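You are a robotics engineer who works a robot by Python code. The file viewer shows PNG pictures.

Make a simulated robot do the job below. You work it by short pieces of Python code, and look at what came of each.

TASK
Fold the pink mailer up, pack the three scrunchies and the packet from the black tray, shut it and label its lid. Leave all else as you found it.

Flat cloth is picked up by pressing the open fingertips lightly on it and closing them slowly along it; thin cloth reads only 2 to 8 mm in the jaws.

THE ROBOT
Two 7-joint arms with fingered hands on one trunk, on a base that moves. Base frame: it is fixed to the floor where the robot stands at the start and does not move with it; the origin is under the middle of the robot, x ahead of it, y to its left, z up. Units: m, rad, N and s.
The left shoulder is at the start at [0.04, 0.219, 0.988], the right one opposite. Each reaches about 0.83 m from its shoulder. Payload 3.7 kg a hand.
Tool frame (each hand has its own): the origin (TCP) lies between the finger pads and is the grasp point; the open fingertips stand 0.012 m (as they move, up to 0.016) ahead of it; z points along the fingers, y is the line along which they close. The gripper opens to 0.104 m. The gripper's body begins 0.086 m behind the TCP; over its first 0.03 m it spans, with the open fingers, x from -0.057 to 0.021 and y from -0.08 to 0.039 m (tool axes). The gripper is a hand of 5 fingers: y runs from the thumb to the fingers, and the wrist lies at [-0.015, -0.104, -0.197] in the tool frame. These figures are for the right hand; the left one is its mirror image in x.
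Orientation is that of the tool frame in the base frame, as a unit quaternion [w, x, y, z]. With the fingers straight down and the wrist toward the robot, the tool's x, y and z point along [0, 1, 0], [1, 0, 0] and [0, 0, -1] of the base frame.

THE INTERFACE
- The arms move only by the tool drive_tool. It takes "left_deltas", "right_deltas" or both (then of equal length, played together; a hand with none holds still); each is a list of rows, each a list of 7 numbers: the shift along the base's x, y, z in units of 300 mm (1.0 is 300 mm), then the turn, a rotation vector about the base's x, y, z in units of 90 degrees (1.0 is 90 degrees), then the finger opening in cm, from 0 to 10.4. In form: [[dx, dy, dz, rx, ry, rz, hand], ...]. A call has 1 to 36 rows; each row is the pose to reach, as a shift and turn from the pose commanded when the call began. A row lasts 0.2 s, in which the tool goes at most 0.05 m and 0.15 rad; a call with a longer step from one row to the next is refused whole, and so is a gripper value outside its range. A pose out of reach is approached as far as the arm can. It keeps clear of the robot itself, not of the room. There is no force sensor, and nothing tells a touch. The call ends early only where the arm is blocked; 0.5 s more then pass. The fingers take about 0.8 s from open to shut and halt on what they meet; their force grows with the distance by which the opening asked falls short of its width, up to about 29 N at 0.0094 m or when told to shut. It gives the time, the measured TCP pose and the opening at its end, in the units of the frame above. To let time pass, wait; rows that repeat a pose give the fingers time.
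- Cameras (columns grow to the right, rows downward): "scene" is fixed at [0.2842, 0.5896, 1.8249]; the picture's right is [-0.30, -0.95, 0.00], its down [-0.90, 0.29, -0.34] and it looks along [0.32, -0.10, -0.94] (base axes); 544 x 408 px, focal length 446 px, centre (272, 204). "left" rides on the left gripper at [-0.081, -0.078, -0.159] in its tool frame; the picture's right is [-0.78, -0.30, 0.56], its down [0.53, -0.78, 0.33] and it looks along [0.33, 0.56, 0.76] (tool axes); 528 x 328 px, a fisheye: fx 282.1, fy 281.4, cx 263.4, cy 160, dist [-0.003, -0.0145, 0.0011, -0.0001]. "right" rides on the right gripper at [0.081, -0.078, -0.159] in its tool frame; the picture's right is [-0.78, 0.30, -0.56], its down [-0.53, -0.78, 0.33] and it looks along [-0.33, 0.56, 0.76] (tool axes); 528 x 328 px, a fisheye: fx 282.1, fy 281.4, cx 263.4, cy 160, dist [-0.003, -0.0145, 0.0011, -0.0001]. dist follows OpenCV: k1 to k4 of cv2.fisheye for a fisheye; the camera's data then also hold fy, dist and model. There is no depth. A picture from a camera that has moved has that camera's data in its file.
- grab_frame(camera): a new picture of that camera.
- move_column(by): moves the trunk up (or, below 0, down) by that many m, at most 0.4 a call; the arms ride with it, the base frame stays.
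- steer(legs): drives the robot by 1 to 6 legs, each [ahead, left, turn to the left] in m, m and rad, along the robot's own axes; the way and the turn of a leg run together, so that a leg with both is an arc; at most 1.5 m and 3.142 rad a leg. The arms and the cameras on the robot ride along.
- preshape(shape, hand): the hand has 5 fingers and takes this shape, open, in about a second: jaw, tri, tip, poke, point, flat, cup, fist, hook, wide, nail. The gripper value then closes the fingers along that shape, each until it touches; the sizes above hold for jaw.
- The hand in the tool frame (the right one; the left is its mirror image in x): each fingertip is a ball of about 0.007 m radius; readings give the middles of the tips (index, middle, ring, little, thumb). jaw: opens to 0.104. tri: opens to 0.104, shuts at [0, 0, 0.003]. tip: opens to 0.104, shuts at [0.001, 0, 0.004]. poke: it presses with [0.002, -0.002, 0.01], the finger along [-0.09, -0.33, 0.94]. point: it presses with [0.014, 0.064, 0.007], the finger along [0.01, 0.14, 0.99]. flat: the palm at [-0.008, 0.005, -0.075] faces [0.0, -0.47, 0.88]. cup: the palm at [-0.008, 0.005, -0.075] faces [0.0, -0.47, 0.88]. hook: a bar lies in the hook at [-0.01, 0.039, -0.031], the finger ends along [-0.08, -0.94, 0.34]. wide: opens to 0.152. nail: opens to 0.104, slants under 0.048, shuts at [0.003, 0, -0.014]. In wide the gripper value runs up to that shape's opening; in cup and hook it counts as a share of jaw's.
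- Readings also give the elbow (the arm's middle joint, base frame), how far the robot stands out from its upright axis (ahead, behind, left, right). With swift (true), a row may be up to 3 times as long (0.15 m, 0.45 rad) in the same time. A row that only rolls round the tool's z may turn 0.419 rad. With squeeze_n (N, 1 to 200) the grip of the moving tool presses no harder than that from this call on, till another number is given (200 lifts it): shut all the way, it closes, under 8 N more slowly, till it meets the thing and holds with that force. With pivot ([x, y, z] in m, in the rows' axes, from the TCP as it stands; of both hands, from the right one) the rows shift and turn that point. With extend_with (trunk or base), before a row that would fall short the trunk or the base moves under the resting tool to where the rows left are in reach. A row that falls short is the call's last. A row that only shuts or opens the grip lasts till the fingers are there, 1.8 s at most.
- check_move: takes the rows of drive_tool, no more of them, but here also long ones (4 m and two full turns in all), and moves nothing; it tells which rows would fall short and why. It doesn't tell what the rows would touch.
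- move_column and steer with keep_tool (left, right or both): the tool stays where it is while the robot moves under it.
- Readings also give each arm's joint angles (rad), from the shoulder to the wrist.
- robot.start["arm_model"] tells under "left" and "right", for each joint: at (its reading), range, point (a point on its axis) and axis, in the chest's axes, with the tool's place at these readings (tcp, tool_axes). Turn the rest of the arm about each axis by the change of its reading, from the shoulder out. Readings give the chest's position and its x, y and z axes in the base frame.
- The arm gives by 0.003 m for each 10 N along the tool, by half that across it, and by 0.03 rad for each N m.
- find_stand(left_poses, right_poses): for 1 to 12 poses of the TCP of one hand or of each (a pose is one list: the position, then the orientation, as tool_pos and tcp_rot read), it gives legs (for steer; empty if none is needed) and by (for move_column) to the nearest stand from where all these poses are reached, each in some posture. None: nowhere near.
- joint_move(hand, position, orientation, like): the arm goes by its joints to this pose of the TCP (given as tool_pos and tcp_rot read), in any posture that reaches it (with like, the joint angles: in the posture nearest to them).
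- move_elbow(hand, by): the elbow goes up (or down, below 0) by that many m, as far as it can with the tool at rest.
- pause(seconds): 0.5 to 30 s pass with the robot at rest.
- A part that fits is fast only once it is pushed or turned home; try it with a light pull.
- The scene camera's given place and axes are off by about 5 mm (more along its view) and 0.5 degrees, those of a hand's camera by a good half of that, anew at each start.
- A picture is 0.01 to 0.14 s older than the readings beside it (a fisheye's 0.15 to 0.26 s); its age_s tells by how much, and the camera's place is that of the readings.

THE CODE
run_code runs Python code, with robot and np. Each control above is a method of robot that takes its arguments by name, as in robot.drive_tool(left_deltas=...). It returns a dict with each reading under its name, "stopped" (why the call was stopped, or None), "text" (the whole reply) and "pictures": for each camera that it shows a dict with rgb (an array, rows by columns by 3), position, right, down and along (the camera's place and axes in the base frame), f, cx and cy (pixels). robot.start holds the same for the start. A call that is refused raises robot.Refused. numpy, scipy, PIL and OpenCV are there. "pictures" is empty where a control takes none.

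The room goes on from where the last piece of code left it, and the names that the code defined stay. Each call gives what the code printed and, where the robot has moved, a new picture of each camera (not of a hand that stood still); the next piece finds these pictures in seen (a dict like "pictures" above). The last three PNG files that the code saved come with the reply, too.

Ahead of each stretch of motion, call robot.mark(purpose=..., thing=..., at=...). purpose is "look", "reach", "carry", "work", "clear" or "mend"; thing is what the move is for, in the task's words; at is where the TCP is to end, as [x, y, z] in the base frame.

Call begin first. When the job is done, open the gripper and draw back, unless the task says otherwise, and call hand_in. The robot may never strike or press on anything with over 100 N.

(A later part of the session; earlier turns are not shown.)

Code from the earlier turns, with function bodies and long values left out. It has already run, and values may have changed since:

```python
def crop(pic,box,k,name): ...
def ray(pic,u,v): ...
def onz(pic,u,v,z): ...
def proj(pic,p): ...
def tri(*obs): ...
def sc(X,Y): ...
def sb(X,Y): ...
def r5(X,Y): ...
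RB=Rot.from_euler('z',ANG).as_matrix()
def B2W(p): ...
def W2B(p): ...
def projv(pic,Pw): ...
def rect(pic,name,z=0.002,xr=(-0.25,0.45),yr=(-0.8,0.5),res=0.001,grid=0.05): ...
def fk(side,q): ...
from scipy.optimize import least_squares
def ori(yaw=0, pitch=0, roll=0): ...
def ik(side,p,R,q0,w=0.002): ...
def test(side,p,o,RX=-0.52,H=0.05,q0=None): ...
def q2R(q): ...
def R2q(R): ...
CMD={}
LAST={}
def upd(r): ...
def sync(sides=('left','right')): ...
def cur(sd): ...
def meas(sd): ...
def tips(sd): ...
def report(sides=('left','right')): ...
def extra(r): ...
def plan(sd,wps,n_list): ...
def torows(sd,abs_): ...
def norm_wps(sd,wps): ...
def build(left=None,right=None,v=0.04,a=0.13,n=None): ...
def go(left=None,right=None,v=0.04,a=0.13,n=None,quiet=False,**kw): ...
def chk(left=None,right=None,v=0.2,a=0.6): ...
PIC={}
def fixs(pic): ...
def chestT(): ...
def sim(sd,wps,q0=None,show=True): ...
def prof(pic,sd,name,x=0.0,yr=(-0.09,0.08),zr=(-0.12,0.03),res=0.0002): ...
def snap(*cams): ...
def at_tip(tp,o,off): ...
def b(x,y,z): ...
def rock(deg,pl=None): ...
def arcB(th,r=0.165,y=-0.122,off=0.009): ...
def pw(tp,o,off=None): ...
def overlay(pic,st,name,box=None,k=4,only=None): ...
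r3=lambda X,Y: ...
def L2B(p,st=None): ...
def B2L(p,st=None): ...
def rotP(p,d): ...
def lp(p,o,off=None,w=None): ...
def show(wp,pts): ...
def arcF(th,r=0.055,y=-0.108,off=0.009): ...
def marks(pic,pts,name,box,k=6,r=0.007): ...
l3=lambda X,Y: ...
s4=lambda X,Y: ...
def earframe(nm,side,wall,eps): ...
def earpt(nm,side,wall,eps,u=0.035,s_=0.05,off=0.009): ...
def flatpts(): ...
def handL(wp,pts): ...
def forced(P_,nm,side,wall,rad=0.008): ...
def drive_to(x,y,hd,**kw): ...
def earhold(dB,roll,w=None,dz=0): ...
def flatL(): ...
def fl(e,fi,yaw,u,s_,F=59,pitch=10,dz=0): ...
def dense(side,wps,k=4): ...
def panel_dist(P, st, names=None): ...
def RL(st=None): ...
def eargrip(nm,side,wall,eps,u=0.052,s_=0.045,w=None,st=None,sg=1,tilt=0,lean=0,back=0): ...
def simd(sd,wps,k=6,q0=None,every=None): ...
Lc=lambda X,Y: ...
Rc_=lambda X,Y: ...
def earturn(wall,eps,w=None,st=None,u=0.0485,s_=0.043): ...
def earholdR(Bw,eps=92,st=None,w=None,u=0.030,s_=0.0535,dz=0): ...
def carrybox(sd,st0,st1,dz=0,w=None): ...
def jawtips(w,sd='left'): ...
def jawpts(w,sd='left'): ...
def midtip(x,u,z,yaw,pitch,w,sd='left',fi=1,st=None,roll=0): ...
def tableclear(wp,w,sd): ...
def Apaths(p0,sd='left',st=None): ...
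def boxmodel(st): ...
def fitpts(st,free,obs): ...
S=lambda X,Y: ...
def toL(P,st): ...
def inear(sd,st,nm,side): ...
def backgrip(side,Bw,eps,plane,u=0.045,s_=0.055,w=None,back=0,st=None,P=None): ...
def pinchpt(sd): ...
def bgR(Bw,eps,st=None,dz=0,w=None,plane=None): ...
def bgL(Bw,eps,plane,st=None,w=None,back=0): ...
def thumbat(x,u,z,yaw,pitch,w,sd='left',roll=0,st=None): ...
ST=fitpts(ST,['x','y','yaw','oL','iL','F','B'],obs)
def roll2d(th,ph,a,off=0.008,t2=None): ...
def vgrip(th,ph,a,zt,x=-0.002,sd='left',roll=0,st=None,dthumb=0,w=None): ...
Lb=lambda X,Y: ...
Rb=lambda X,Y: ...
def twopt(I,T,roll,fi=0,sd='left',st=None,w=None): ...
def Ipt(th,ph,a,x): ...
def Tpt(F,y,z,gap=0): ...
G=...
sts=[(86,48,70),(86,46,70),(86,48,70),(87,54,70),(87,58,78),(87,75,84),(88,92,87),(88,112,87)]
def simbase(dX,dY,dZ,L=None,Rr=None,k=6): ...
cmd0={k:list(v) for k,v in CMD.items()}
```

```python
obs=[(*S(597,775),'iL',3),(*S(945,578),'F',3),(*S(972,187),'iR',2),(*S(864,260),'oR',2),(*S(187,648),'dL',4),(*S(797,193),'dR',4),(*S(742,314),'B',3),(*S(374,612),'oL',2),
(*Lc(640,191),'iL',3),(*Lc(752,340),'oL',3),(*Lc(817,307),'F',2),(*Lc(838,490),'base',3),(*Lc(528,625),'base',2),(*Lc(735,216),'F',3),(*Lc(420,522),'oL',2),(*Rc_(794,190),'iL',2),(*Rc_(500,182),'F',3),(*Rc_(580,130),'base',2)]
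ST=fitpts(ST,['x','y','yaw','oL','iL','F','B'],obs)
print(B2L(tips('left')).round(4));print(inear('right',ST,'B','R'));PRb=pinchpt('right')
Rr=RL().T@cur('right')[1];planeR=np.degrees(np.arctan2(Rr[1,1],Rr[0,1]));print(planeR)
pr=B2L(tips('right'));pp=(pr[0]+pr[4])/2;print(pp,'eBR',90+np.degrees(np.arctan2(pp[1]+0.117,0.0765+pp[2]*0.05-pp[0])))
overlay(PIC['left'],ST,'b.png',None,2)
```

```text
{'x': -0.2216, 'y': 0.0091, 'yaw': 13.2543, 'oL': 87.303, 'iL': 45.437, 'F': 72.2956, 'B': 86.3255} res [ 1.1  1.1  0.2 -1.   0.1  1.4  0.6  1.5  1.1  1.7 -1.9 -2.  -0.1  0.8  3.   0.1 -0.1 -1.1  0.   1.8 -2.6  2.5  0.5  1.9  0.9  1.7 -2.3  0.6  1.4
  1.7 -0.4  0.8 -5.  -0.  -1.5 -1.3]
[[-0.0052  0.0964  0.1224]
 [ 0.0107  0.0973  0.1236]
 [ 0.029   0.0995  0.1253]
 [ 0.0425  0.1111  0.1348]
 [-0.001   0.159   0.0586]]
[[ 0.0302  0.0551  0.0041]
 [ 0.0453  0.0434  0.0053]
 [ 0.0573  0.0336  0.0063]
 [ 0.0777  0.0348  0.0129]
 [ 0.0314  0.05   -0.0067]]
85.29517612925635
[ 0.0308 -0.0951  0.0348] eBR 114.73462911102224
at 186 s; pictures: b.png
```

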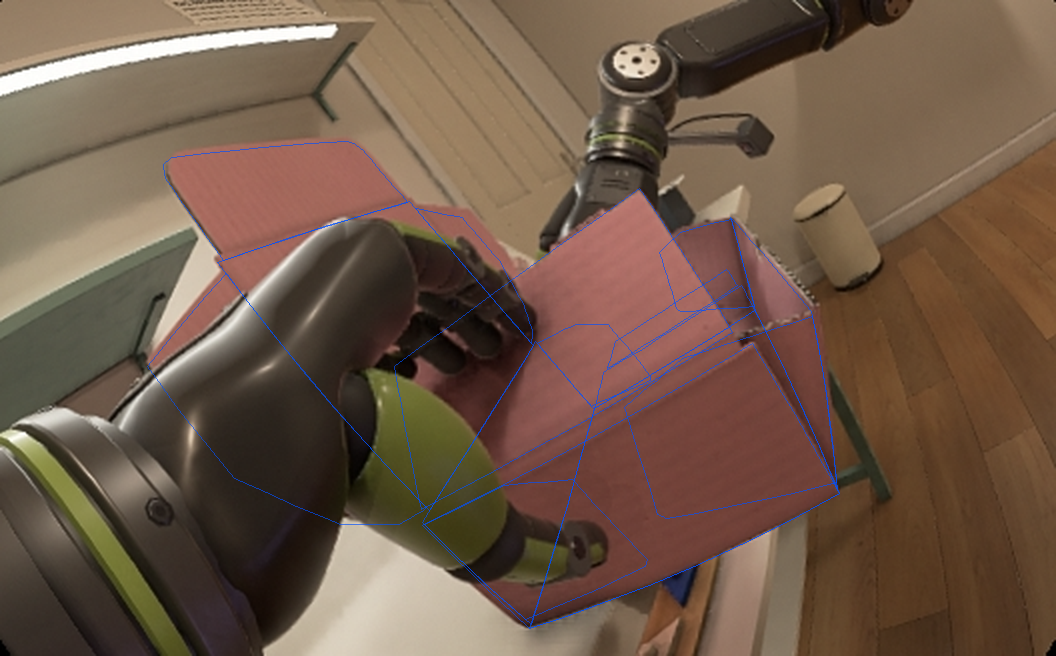

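```python
pR,RR,_=cur('right')
r=go(right=[(pR+RL()@[-0.003,0,-0.0125],None,None)],v=0.005)
G=[twopt(Ipt(86,45,0.047,-0.040),[-0.075,0.152,0.063],3,w=7.4),
   twopt(Ipt(86,46,0.047,-0.046),[-0.108,0.133,0.070],6,w=7.4),
   twopt(Ipt(87,51,0.048,-0.046),Tpt(72,0.107,0.062,0.008),8,w=7.4)]
r=go(left=G,v=0.015,a=0.13)
ST.update(B=91.3,oL=87,iL=51)
snap('scene','left','right')
overlay(PIC['scene'],ST,'a.png',(20,190,320,408),4);overlay(PIC['left'],ST,'b.png',None,2);overlay(PIC['right'],ST,'c.png',None,2)
print(B2L(tips('left')).round(4));report(('right',))
```

```text
>> right joints allow a turn about the tool's z of: [1.396, -3.491]
t 187.0 stopped None
right p [-0.1696 -0.0773  0.0365] err [0.     0.0002 0.0079] rot err [-0.  -0.6  0. ] w 0.0024 q [ 0.85  0.51 -0.84  1.35  1.35 -0.83 -1.59] elbow [-0.54 -0.34  0.17]
yaw,pitch,w [-48.9  44.2   7.3]
yaw,pitch,w [-20.7  37.9   7.4]
yaw,pitch,w [-1.8 42.3  7.5]
>> left joints allow a turn about the tool's z of: [5.411, 0.0]
t 190.2 stopped None
left p [-0.3245  0.0872  0.0949] err [-0.0012 -0.0021  0.0004] rot err [0.2 0.1 0.2] w 0.0731 q [-0.05 -0.16 -0.6   2.09 -1.06 -1.02  0.58] elbow [-0.76  0.18  0.03]
[[-0.0468  0.0888  0.12  ]
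 [-0.0471  0.1053  0.1227]
 [-0.0477  0.1224  0.1279]
 [-0.0577  0.135   0.1401]
 [-0.1135  0.1052  0.0626]]
t 190.2 stopped None
right p [-0.1708 -0.0792  0.0356] err [-0.0012 -0.0017  0.007 ] rot err [ 0.1 -0.6 -0.1] w 0.0024 q [ 0.85  0.51 -0.84  1.34  1.35 -0.83 -1.6 ] elbow [-0.54 -0.34  0.17]
at 190 s; pictures: scene, right, left, a.png, b.png, c.png
```

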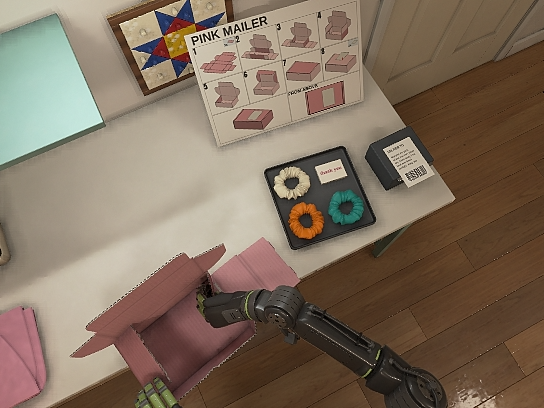

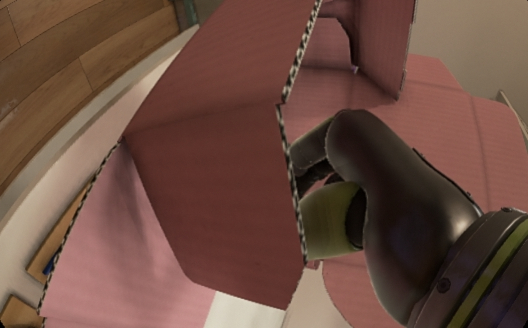

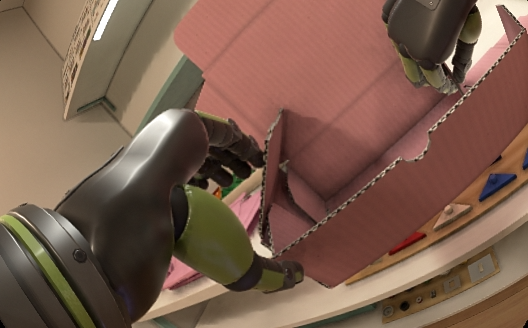

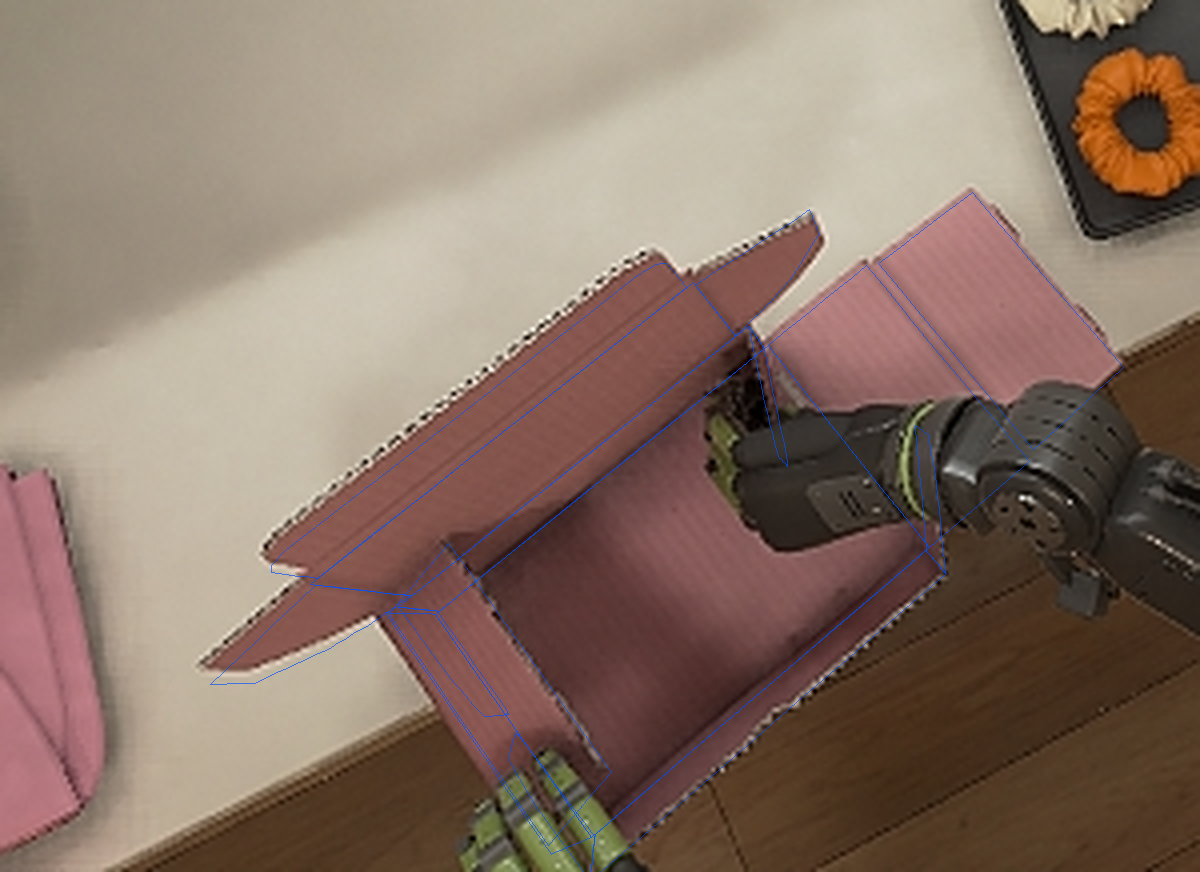

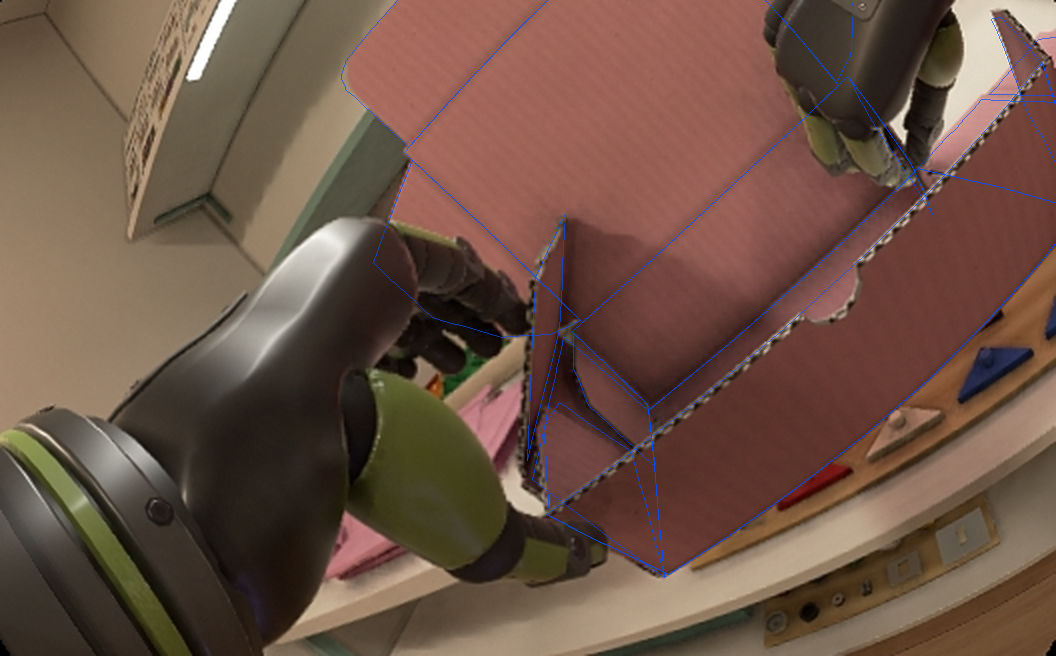

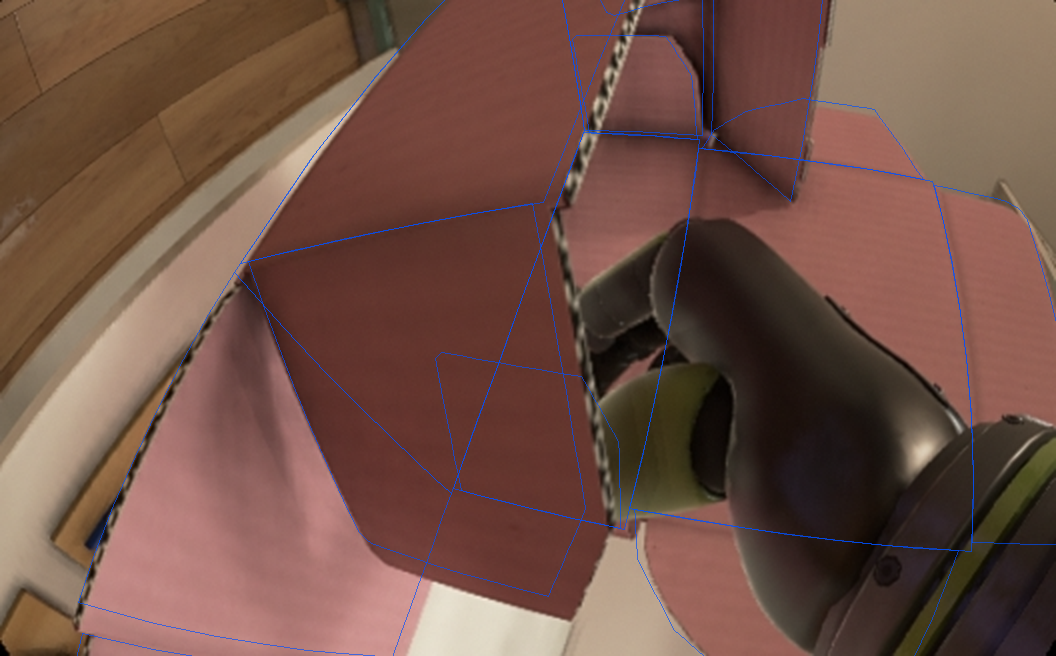

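```python
G=[twopt(Ipt(87,53,0.047,-0.046),Tpt(73,0.106,0.062),9),
   twopt(Ipt(87,56,0.047,-0.046),Tpt(79,0.106,0.061),10),
   twopt(Ipt(87,68,0.046,-0.046),Tpt(84,0.106,0.060),13)]
robot.mark(purpose='work',thing='front wall and left inner wall of the pink mailer',at=list(map(float,B2W(G[-1][0]))))
r=go(left=G,v=0.02,a=0.15,squeeze_n=8)
ST.update(F=84,iL=68)
snap('scene','left','right')
overlay(PIC['scene'],ST,'a.png',(20,190,320,408),4);overlay(PIC['left'],ST,'b.png',(200,60,420,328),4)
print(B2L(tips('left')).round(4),LAST['left_fingertips']);report(('right',))
```

```text
yaw,pitch,w [-0.9 46.   6.7]
yaw,pitch,w [-2.3 49.4  6.2]
yaw,pitch,w [-8.4 47.8  5.5]
>> left joints allow a turn about the tool's z of: [5.411, -0.349]
t 191.3 stopped None
left p [-0.3154  0.0855  0.0886] err [-0.0036 -0.0015  0.0013] rot err [-0.  -0.1  0.2] w 0.0556 q [ 0.04  0.08 -0.7   2.07 -1.   -0.99  0.69] elbow [-0.73  0.25  0.03]
[[-0.048   0.0806  0.1115]
 [-0.0465  0.0974  0.1159]
 [-0.0479  0.1127  0.1188]
 [-0.0546  0.127   0.1285]
 [-0.0933  0.1044  0.0632]] [[-0.0061, 0.037, 0.0039], [0.0113, 0.0368, 0.0029], [0.0265, 0.034, 0.0006], [0.0416, 0.033, -0.0102], [-0.0002, -0.0331, 0.0021]]
t 191.3 stopped None
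right p [-0.1707 -0.079   0.0357] err [-0.0011 -0.0015  0.0071] rot err [-0.  -0.6  0. ] w 0.0024 q [ 0.85  0.51 -0.84  1.34  1.35 -0.83 -1.6 ] elbow [-0.54 -0.34  0.17]
at 192 s; pictures: scene, left, a.png, b.png
```

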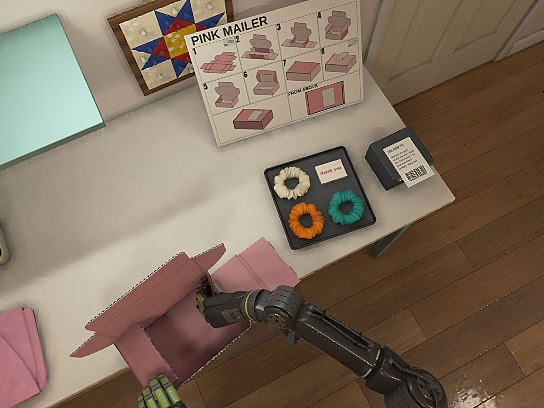

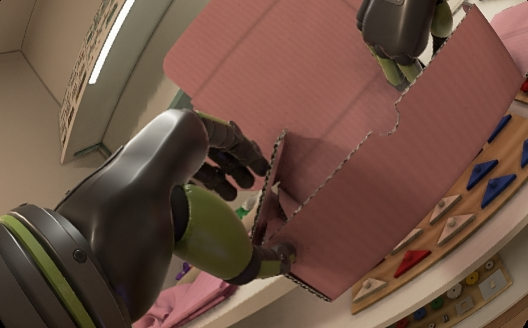

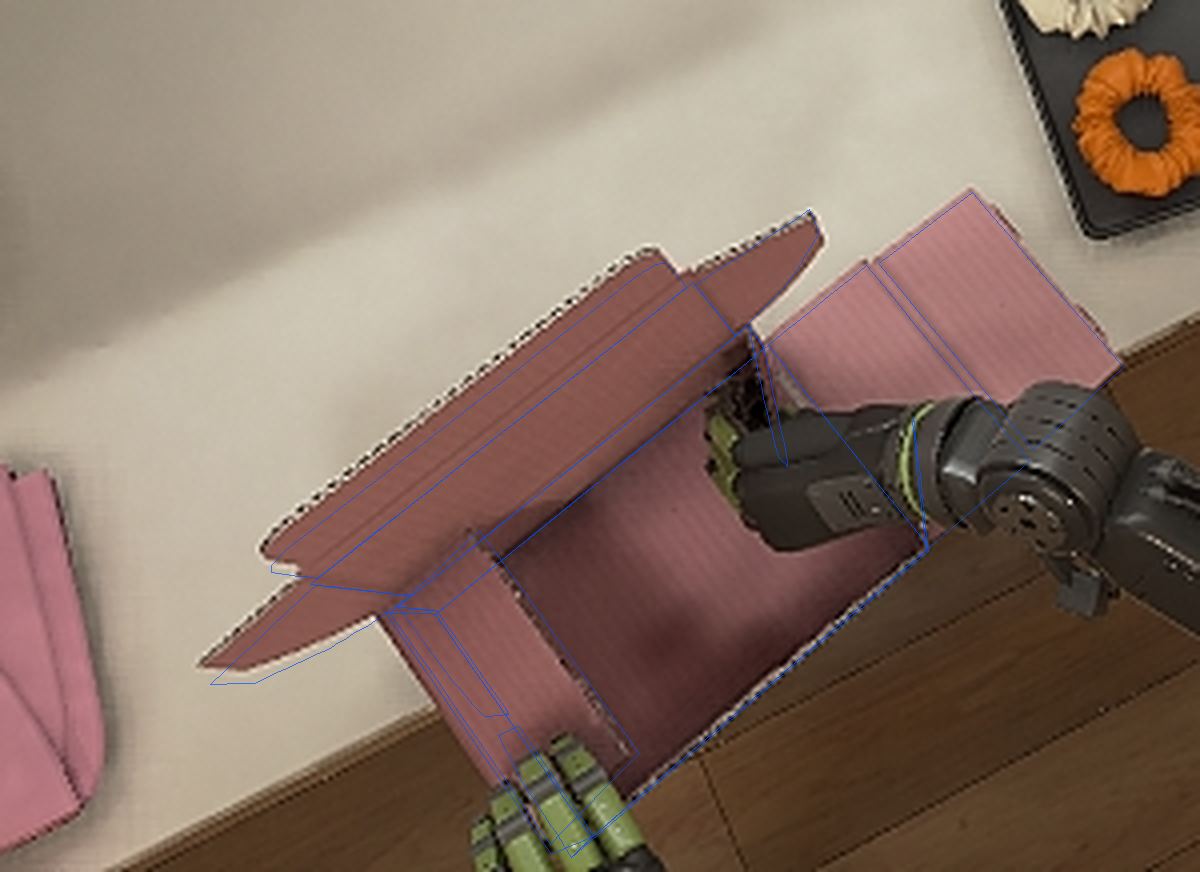

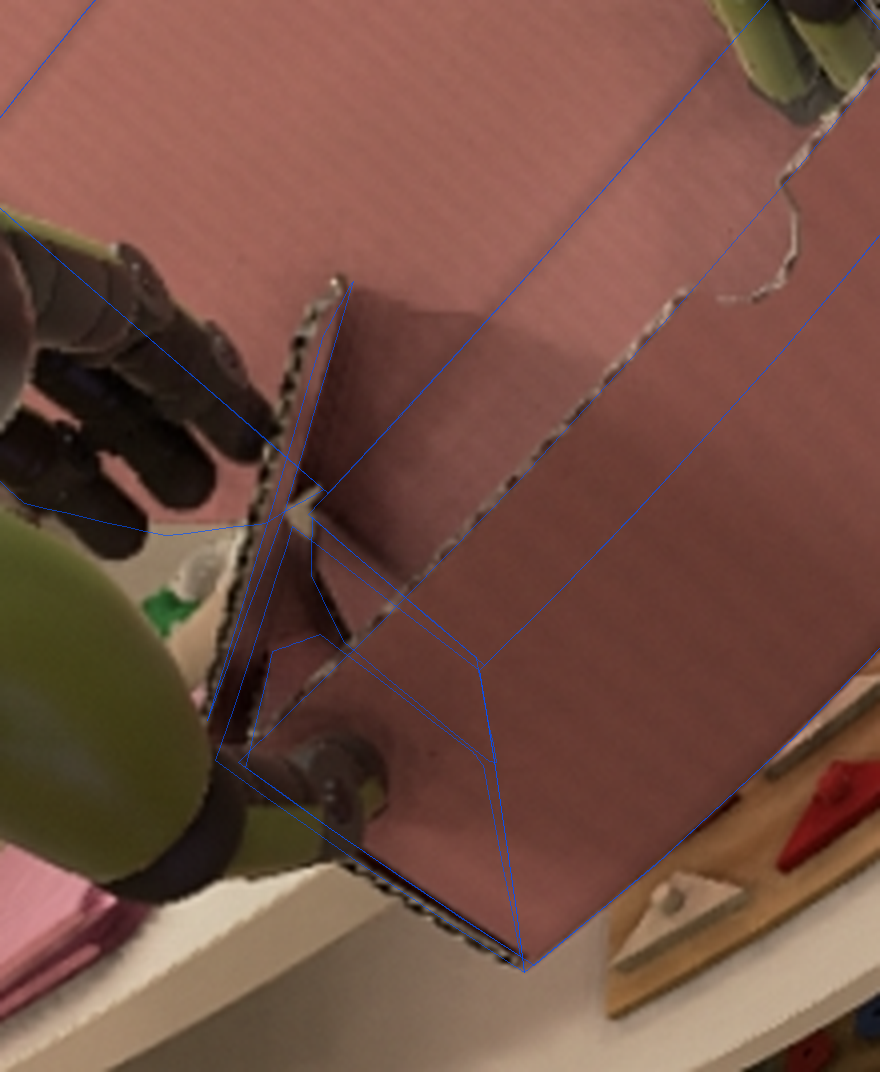

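```python
G=[twopt(Ipt(87,82,0.045,-0.045),Tpt(87,0.106,0.059),16),
   twopt(Ipt(87,100,0.044,-0.044),Tpt(88,0.106,0.058),20),
   twopt(Ipt(88,118,0.043,-0.043),Tpt(88,0.106,0.057),26)]
r=go(left=G,v=0.02,a=0.15,n=[1,1,1])
ST.update(F=87,iL=115,oL=87)
snap('scene','left','right')
overlay(PIC['scene'],ST,'a.png',(20,190,320,408),4);overlay(PIC['left'],ST,'b.png',(200,60,420,328),4);overlay(PIC['right'],ST,'c.png',(200,0,528,200),3)
print(B2L(tips('left')).round(4),LAST['left_fingertips']);report(('right',))
```

```text
yaw,pitch,w [-14.7  41.9   4.9]
yaw,pitch,w [-19.8  30.9   4.4]
yaw,pitch,w [-22.8  17.6   4. ]
>> left joints allow a turn about the tool's z of: [4.189, -0.873]
t 193.2 stopped None
left p [-0.3077  0.0821  0.0663] err [-0.0022 -0.0015 -0.0004] rot err [ 0.3 -0.3  0.2] w 0.0394 q [ 0.45  0.14 -0.83  2.   -0.41 -1.6   0.34] elbow [-0.61  0.27  0.07]
[[-0.0448  0.0741  0.0686]
 [-0.04    0.0875  0.0756]
 [-0.0385  0.1009  0.0842]
 [-0.0371  0.1107  0.1018]
 [-0.0855  0.1018  0.058 ]] [[-0.0052, 0.0272, 0.0034], [0.0107, 0.0266, 0.0032], [0.0261, 0.0236, 0.0002], [0.0425, 0.0248, -0.0115], [-0.0008, -0.0229, 0.0019]]
t 193.2 stopped None
right p [-0.1705 -0.079   0.0361] err [-0.0009 -0.0015  0.0075] rot err [ 0.3 -0.5  0.1] w 0.0024 q [ 0.85  0.51 -0.84  1.34  1.35 -0.83 -1.59] elbow [-0.54 -0.34  0.17]
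at 193 s; pictures: scene, left, a.png, b.png, c.png
```

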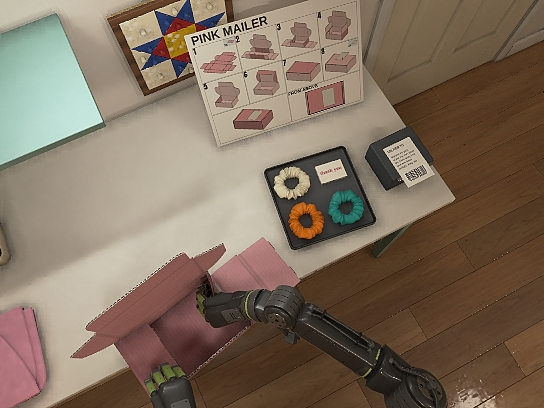

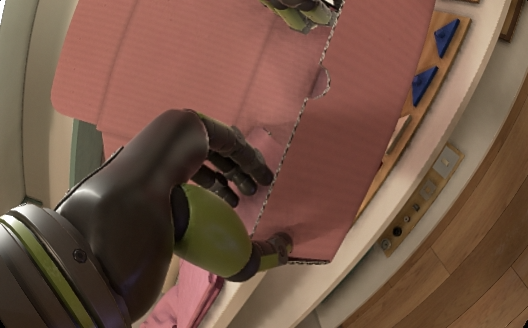

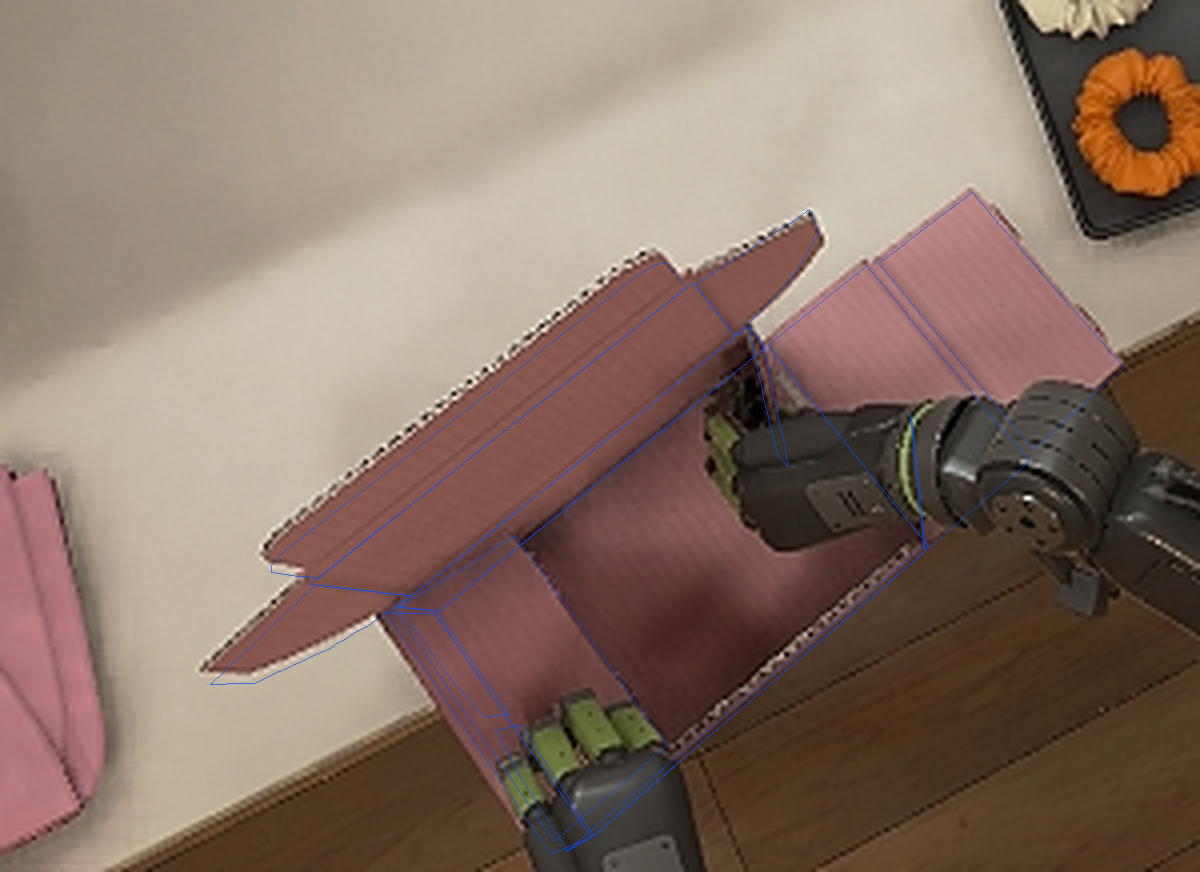

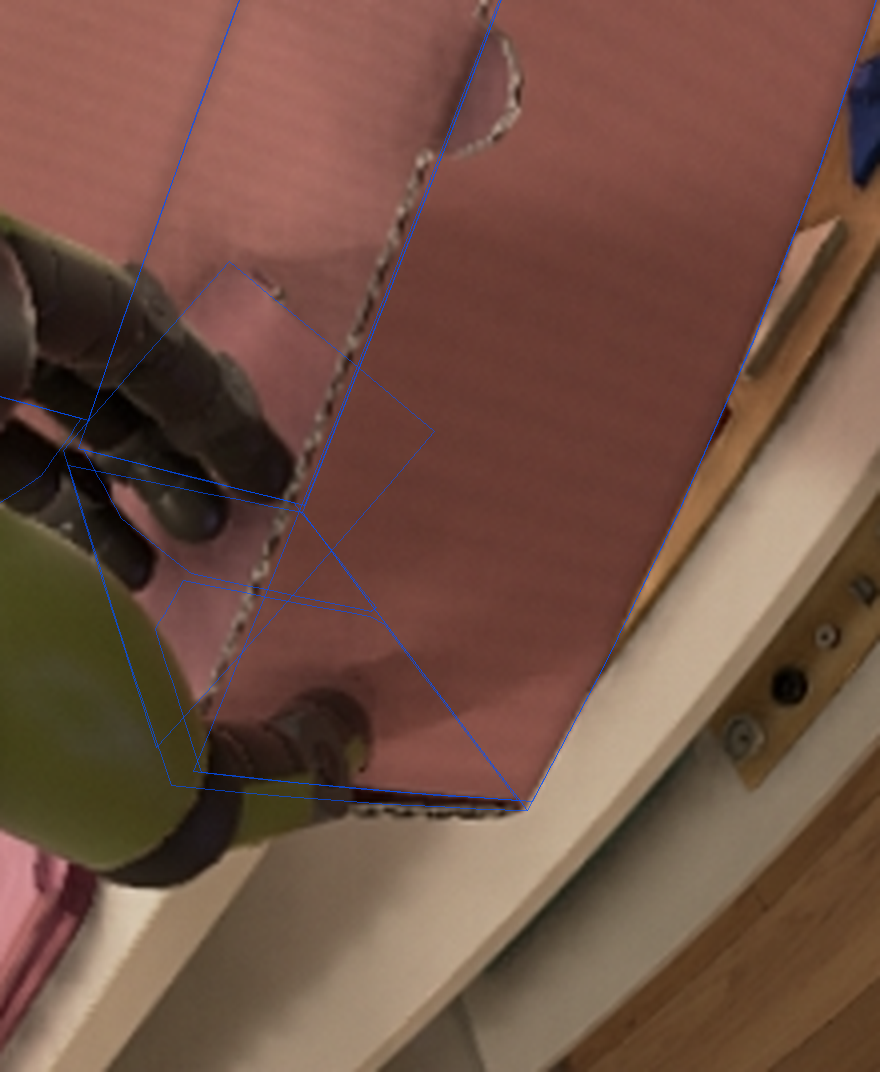

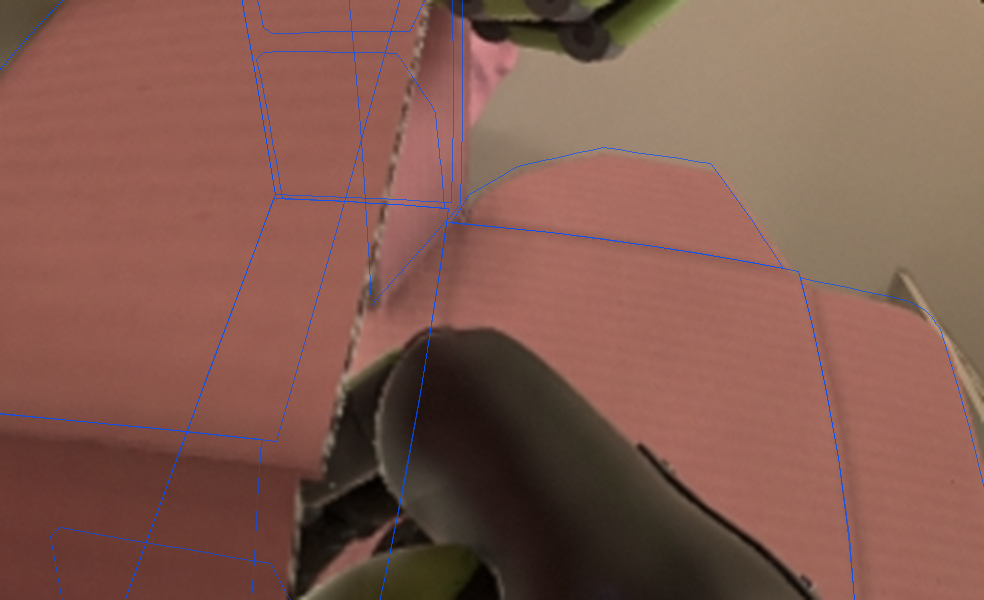

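```python
G=[twopt(Ipt(86,124,0.043,-0.043),[-0.088,0.118,0.057],25),
   twopt(Ipt(86,125,0.043,-0.043),[-0.086,0.135,0.057],19),
   twopt(Ipt(86,125,0.043,-0.043),[-0.066,0.141,0.057],11),
   twopt(Ipt(86,125,0.043,-0.043),[-0.046,0.138,0.055],4),
   twopt(Ipt(87,126,0.043,-0.043),[-0.037,0.132,0.054],0)]
G=[(g[0],g[1],g[2]) for g in G]
print([g[2] for g in G])
for g in G: print(handL(g,jawtips(g[2])).round(3).tolist())
simd('left',G)
```

```text
yaw,pitch,w [-31.6  12.2   4.5]
yaw,pitch,w [-45.7   8.8   5.6]
yaw,pitch,w [-63.4   8.3   5.2]
yaw,pitch,w [-80.7  10.4   4.5]
yaw,pitch,w [-90.   10.3   4. ]
[4.54, 5.63, 5.2, 4.53, 4.03]
[[-0.043, 0.078, 0.065], [-0.035, 0.091, 0.072], [-0.028, 0.102, 0.083], [-0.027, 0.111, 0.102], [-0.088, 0.118, 0.057]]
[[-0.043, 0.078, 0.064], [-0.031, 0.09, 0.069], [-0.021, 0.099, 0.079], [-0.017, 0.108, 0.098], [-0.086, 0.135, 0.057]]
[[-0.043, 0.078, 0.064], [-0.028, 0.086, 0.067], [-0.014, 0.092, 0.074], [-0.005, 0.1, 0.092], [-0.066, 0.141, 0.057]]
[[-0.043, 0.078, 0.064], [-0.026, 0.081, 0.065], [-0.01, 0.083, 0.07], [0.003, 0.088, 0.086], [-0.046, 0.138, 0.055]]
[[-0.043, 0.077, 0.063], [-0.026, 0.077, 0.062], [-0.01, 0.077, 0.067], [0.006, 0.08, 0.081], [-0.037, 0.132, 0.054]]
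left [-0.307  0.091  0.065] [ 0.47  0.21 -0.76  2.04 -0.2  -1.57  0.23] e 0.0 elb [-0.6   0.29  0.07] wr [-0.46  0.08  0.23]
left [-0.308  0.1    0.065] [ 0.47  0.32 -0.63  2.07  0.18 -1.47  0.07] e 0.0 elb [-0.61  0.32  0.08] wr [-0.44  0.13  0.24]
left [-0.298  0.105  0.064] [ 0.53  0.42 -0.51  1.94  0.68 -1.32 -0.23] e 0.0 elb [-0.6   0.36  0.1 ] wr [-0.4   0.19  0.24]
left [-0.287  0.105  0.063] [ 0.62  0.43 -0.46  1.69  1.12 -1.33 -0.62] e 0.0 elb [-0.57  0.36  0.12] wr [-0.34  0.23  0.24]
left [-0.282  0.103  0.062] [ 0.71  0.39 -0.47  1.51  1.27 -1.42 -0.8 ] e 0.0 elb [-0.55  0.35  0.13] wr [-0.3   0.24  0.24]
at 193 s; pictures: none, as the robot has not moved
```

```python
r=go(left=G,v=0.02,a=0.15)
ST.update(F=82,iL=126,oL=87)
snap('scene','left','right')
overlay(PIC['scene'],ST,'a.png',(20,190,320,408),4);overlay(PIC['left'],ST,'b.png',(200,0,480,328),3);overlay(PIC['right'],ST,'c.png',(200,0,528,200),3)
print(B2L(tips('left')).round(4),LAST['left_fingertips']);report(('right',))
```

```text
>> left joints allow a turn about the tool's z of: [2.269, -2.094]
t 195.8 stopped None
left p [-0.2847  0.1026  0.0634] err [-0.003   0.      0.0019] rot err [-0.2  0.  -0.2] w 0.044 q [ 0.74  0.44 -0.55  1.52  1.33 -1.36 -0.77] elbow [-0.55  0.36  0.14]
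[[-0.0463  0.0753  0.0643]
 [-0.0289  0.0741  0.0648]
 [-0.0132  0.0797  0.0683]
 [ 0.0025  0.0801  0.0804]
 [-0.0422  0.1333  0.0554]] [[-0.0062, 0.0299, 0.0046], [0.0112, 0.0311, 0.0043], [0.0268, 0.0261, -0.0002], [0.0425, 0.0279, -0.0122], [-0.0024, -0.0288, 0.0028]]
t 195.8 stopped None
right p [-0.1703 -0.0783  0.0352] err [-0.0008 -0.0008  0.0066] rot err [ 0.1 -0.6 -0.1] w 0.002 q [ 0.85  0.51 -0.84  1.34  1.35 -0.83 -1.59] elbow [-0.54 -0.34  0.17]
at 196 s; pictures: scene, left, a.png, b.png, c.png
```

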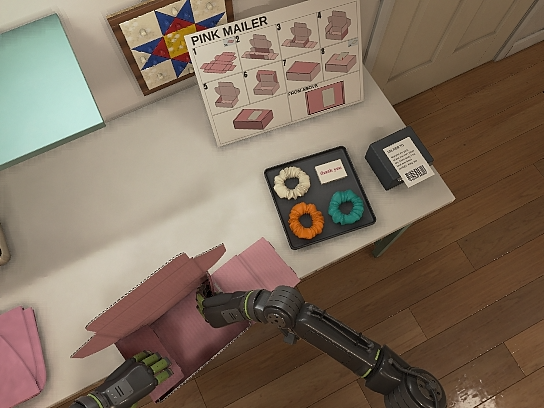

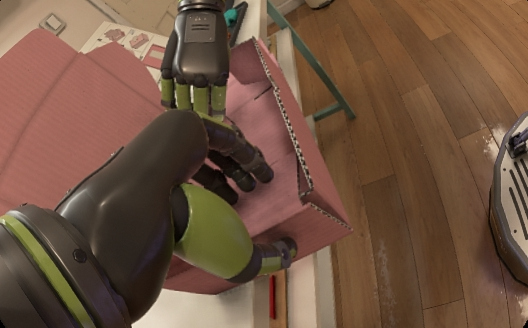

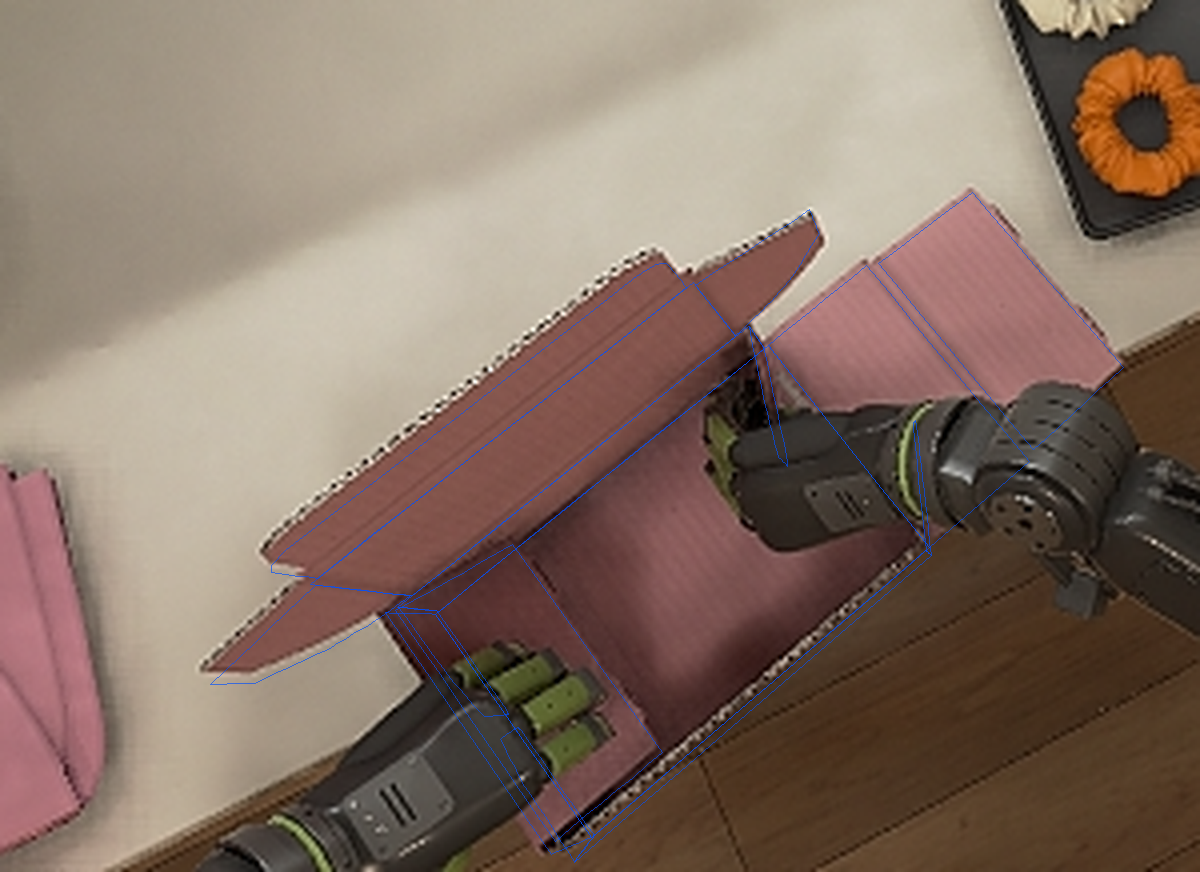

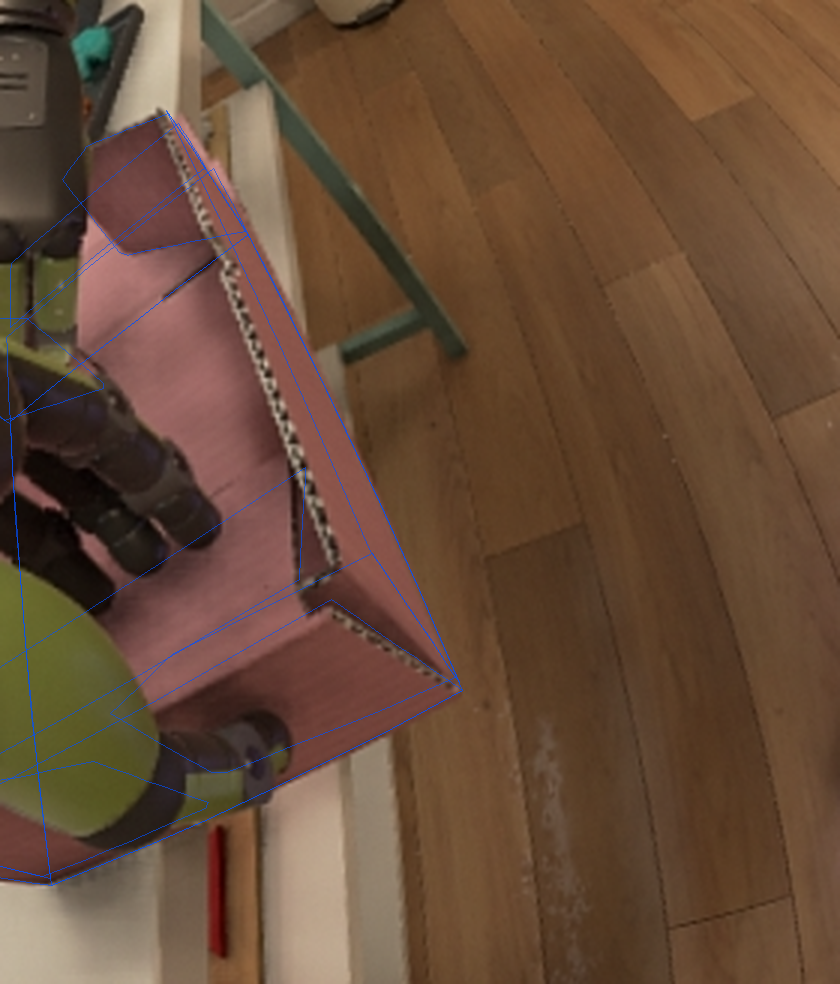

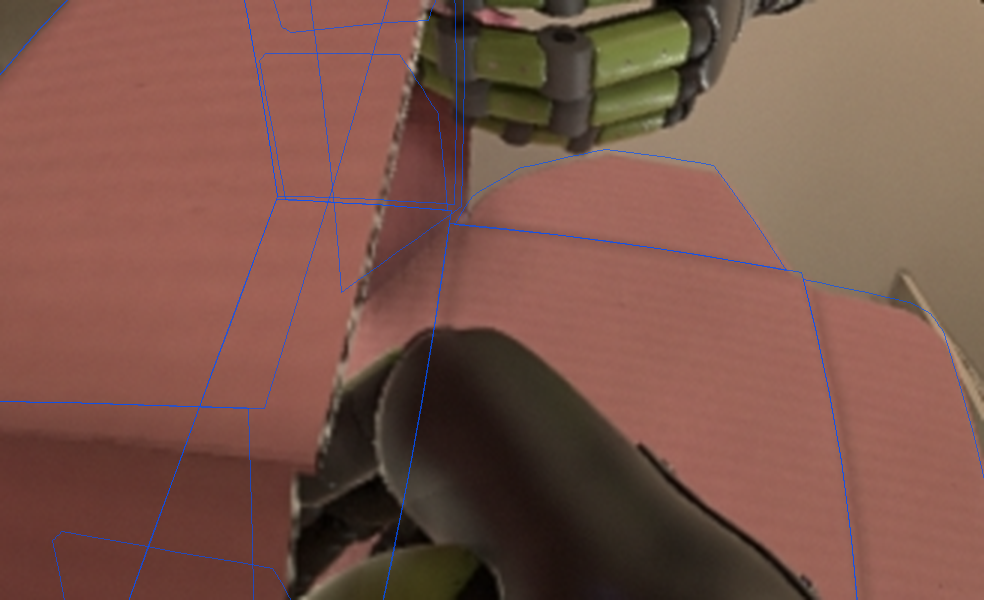

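```python
V=[vgrip(88,140,0.041,0.050,x=-0.037),vgrip(89,154,0.040,0.046,x=-0.037),vgrip(90,167,0.039,0.042,x=-0.037)]
fin=(L2B([-0.037,0.1165,0.0445]),RL()@ori(-90,0,0),0)
r=go(left=V+[fin,fin],v=0.02,a=0.15,n=[1,1,1,1,2],squeeze_n=200)
print(r['text'][:600])
ST.update(F=86,iL=178,oL=90)
snap('scene','left','right')
overlay(PIC['scene'],ST,'a.png',(20,190,320,408),4);overlay(PIC['left'],ST,'b.png',(200,0,480,328),3)
print(B2L(tips('left')).round(4),LAST['left_fingertips']);report(('right',))
```

```text
(88, 140, 0.041) finger [0.0368 0.0538] thumb [-0.0098  0.05  ] w 3.17 pitch 4.6
(89, 154, 0.04) finger [0.0303 0.0461] thumb [-0.0088  0.046 ] w 2.41 pitch 0.1
(90, 167, 0.039) finger [0.023 0.041] thumb [-0.008  0.042] w 1.6 pitch -1.8
>> left joints allow a turn about the tool's z of: [2.269, -2.269]
t 197.6 stopped None
left p [-0.2858  0.1148  0.0455] err [-0.0015  0.0008  0.001 ] rot err [ 0.3 -0.1  0.4] w 0.023 q [ 0.81  0.44 -0.65  1.51  1.22 -1.44 -0.69] elbow [-0.54  0.36  0.15]
t: 197.6
left_tool_pos: [0.3223, 0.8485, 0.8045]
left_tcp_rot: [-0.003, 0.98, 0.197, 0.001]
left_width: 0.023
left_shape: jaw
left_fingertips: [[-0.0053, 0.016, 0.0029], [0.0107, 0.0184, 0.0028], [0.0273, 0.0205, 0.0003], [0.042, 0.0185, -0.0118], [0.0003, -0.0097, 0.0012]]
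left_joint angles: [0.806, 0.438, -0.653, 1.51, 1.216, -1.442, -0.691]
left_elbow: [0.0346, 1.0532, 0.909]
right_tool_pos: [0.4667, 0.6759, 0.7937]
right_tcp_rot: [0.374, -0.143, 0.915, 0.053]
right_width: 0.002
right_shape: jaw
right_fingertips: [[0.0073, 0.0069, 0.0025], [-0.0132, 0.0036, 0.0001], [-0.0272, -0.0001, -0.00
[[-0.0435  0.1016  0.0425]
 [-0.0275  0.0993  0.0426]
 [-0.0109  0.0973  0.0452]
 [ 0.0038  0.0994  0.0573]
 [-0.0381  0.1274  0.0444]] [[-0.0053, 0.016, 0.0029], [0.0107, 0.0184, 0.0028], [0.0273, 0.0205, 0.0003], [0.042, 0.0185, -0.0118], [0.0003, -0.0097, 0.0012]]
t 197.6 stopped None
right p [-0.1706 -0.0784  0.0347] err [-0.001  -0.0009  0.0061] rot err [ 0.  -0.5 -0.1] w 0.002 q [ 0.84  0.51 -0.84  1.35  1.35 -0.83 -1.59] elbow [-0.54 -0.34  0.16]
at 198 s; pictures: scene, left, a.png, b.png
```

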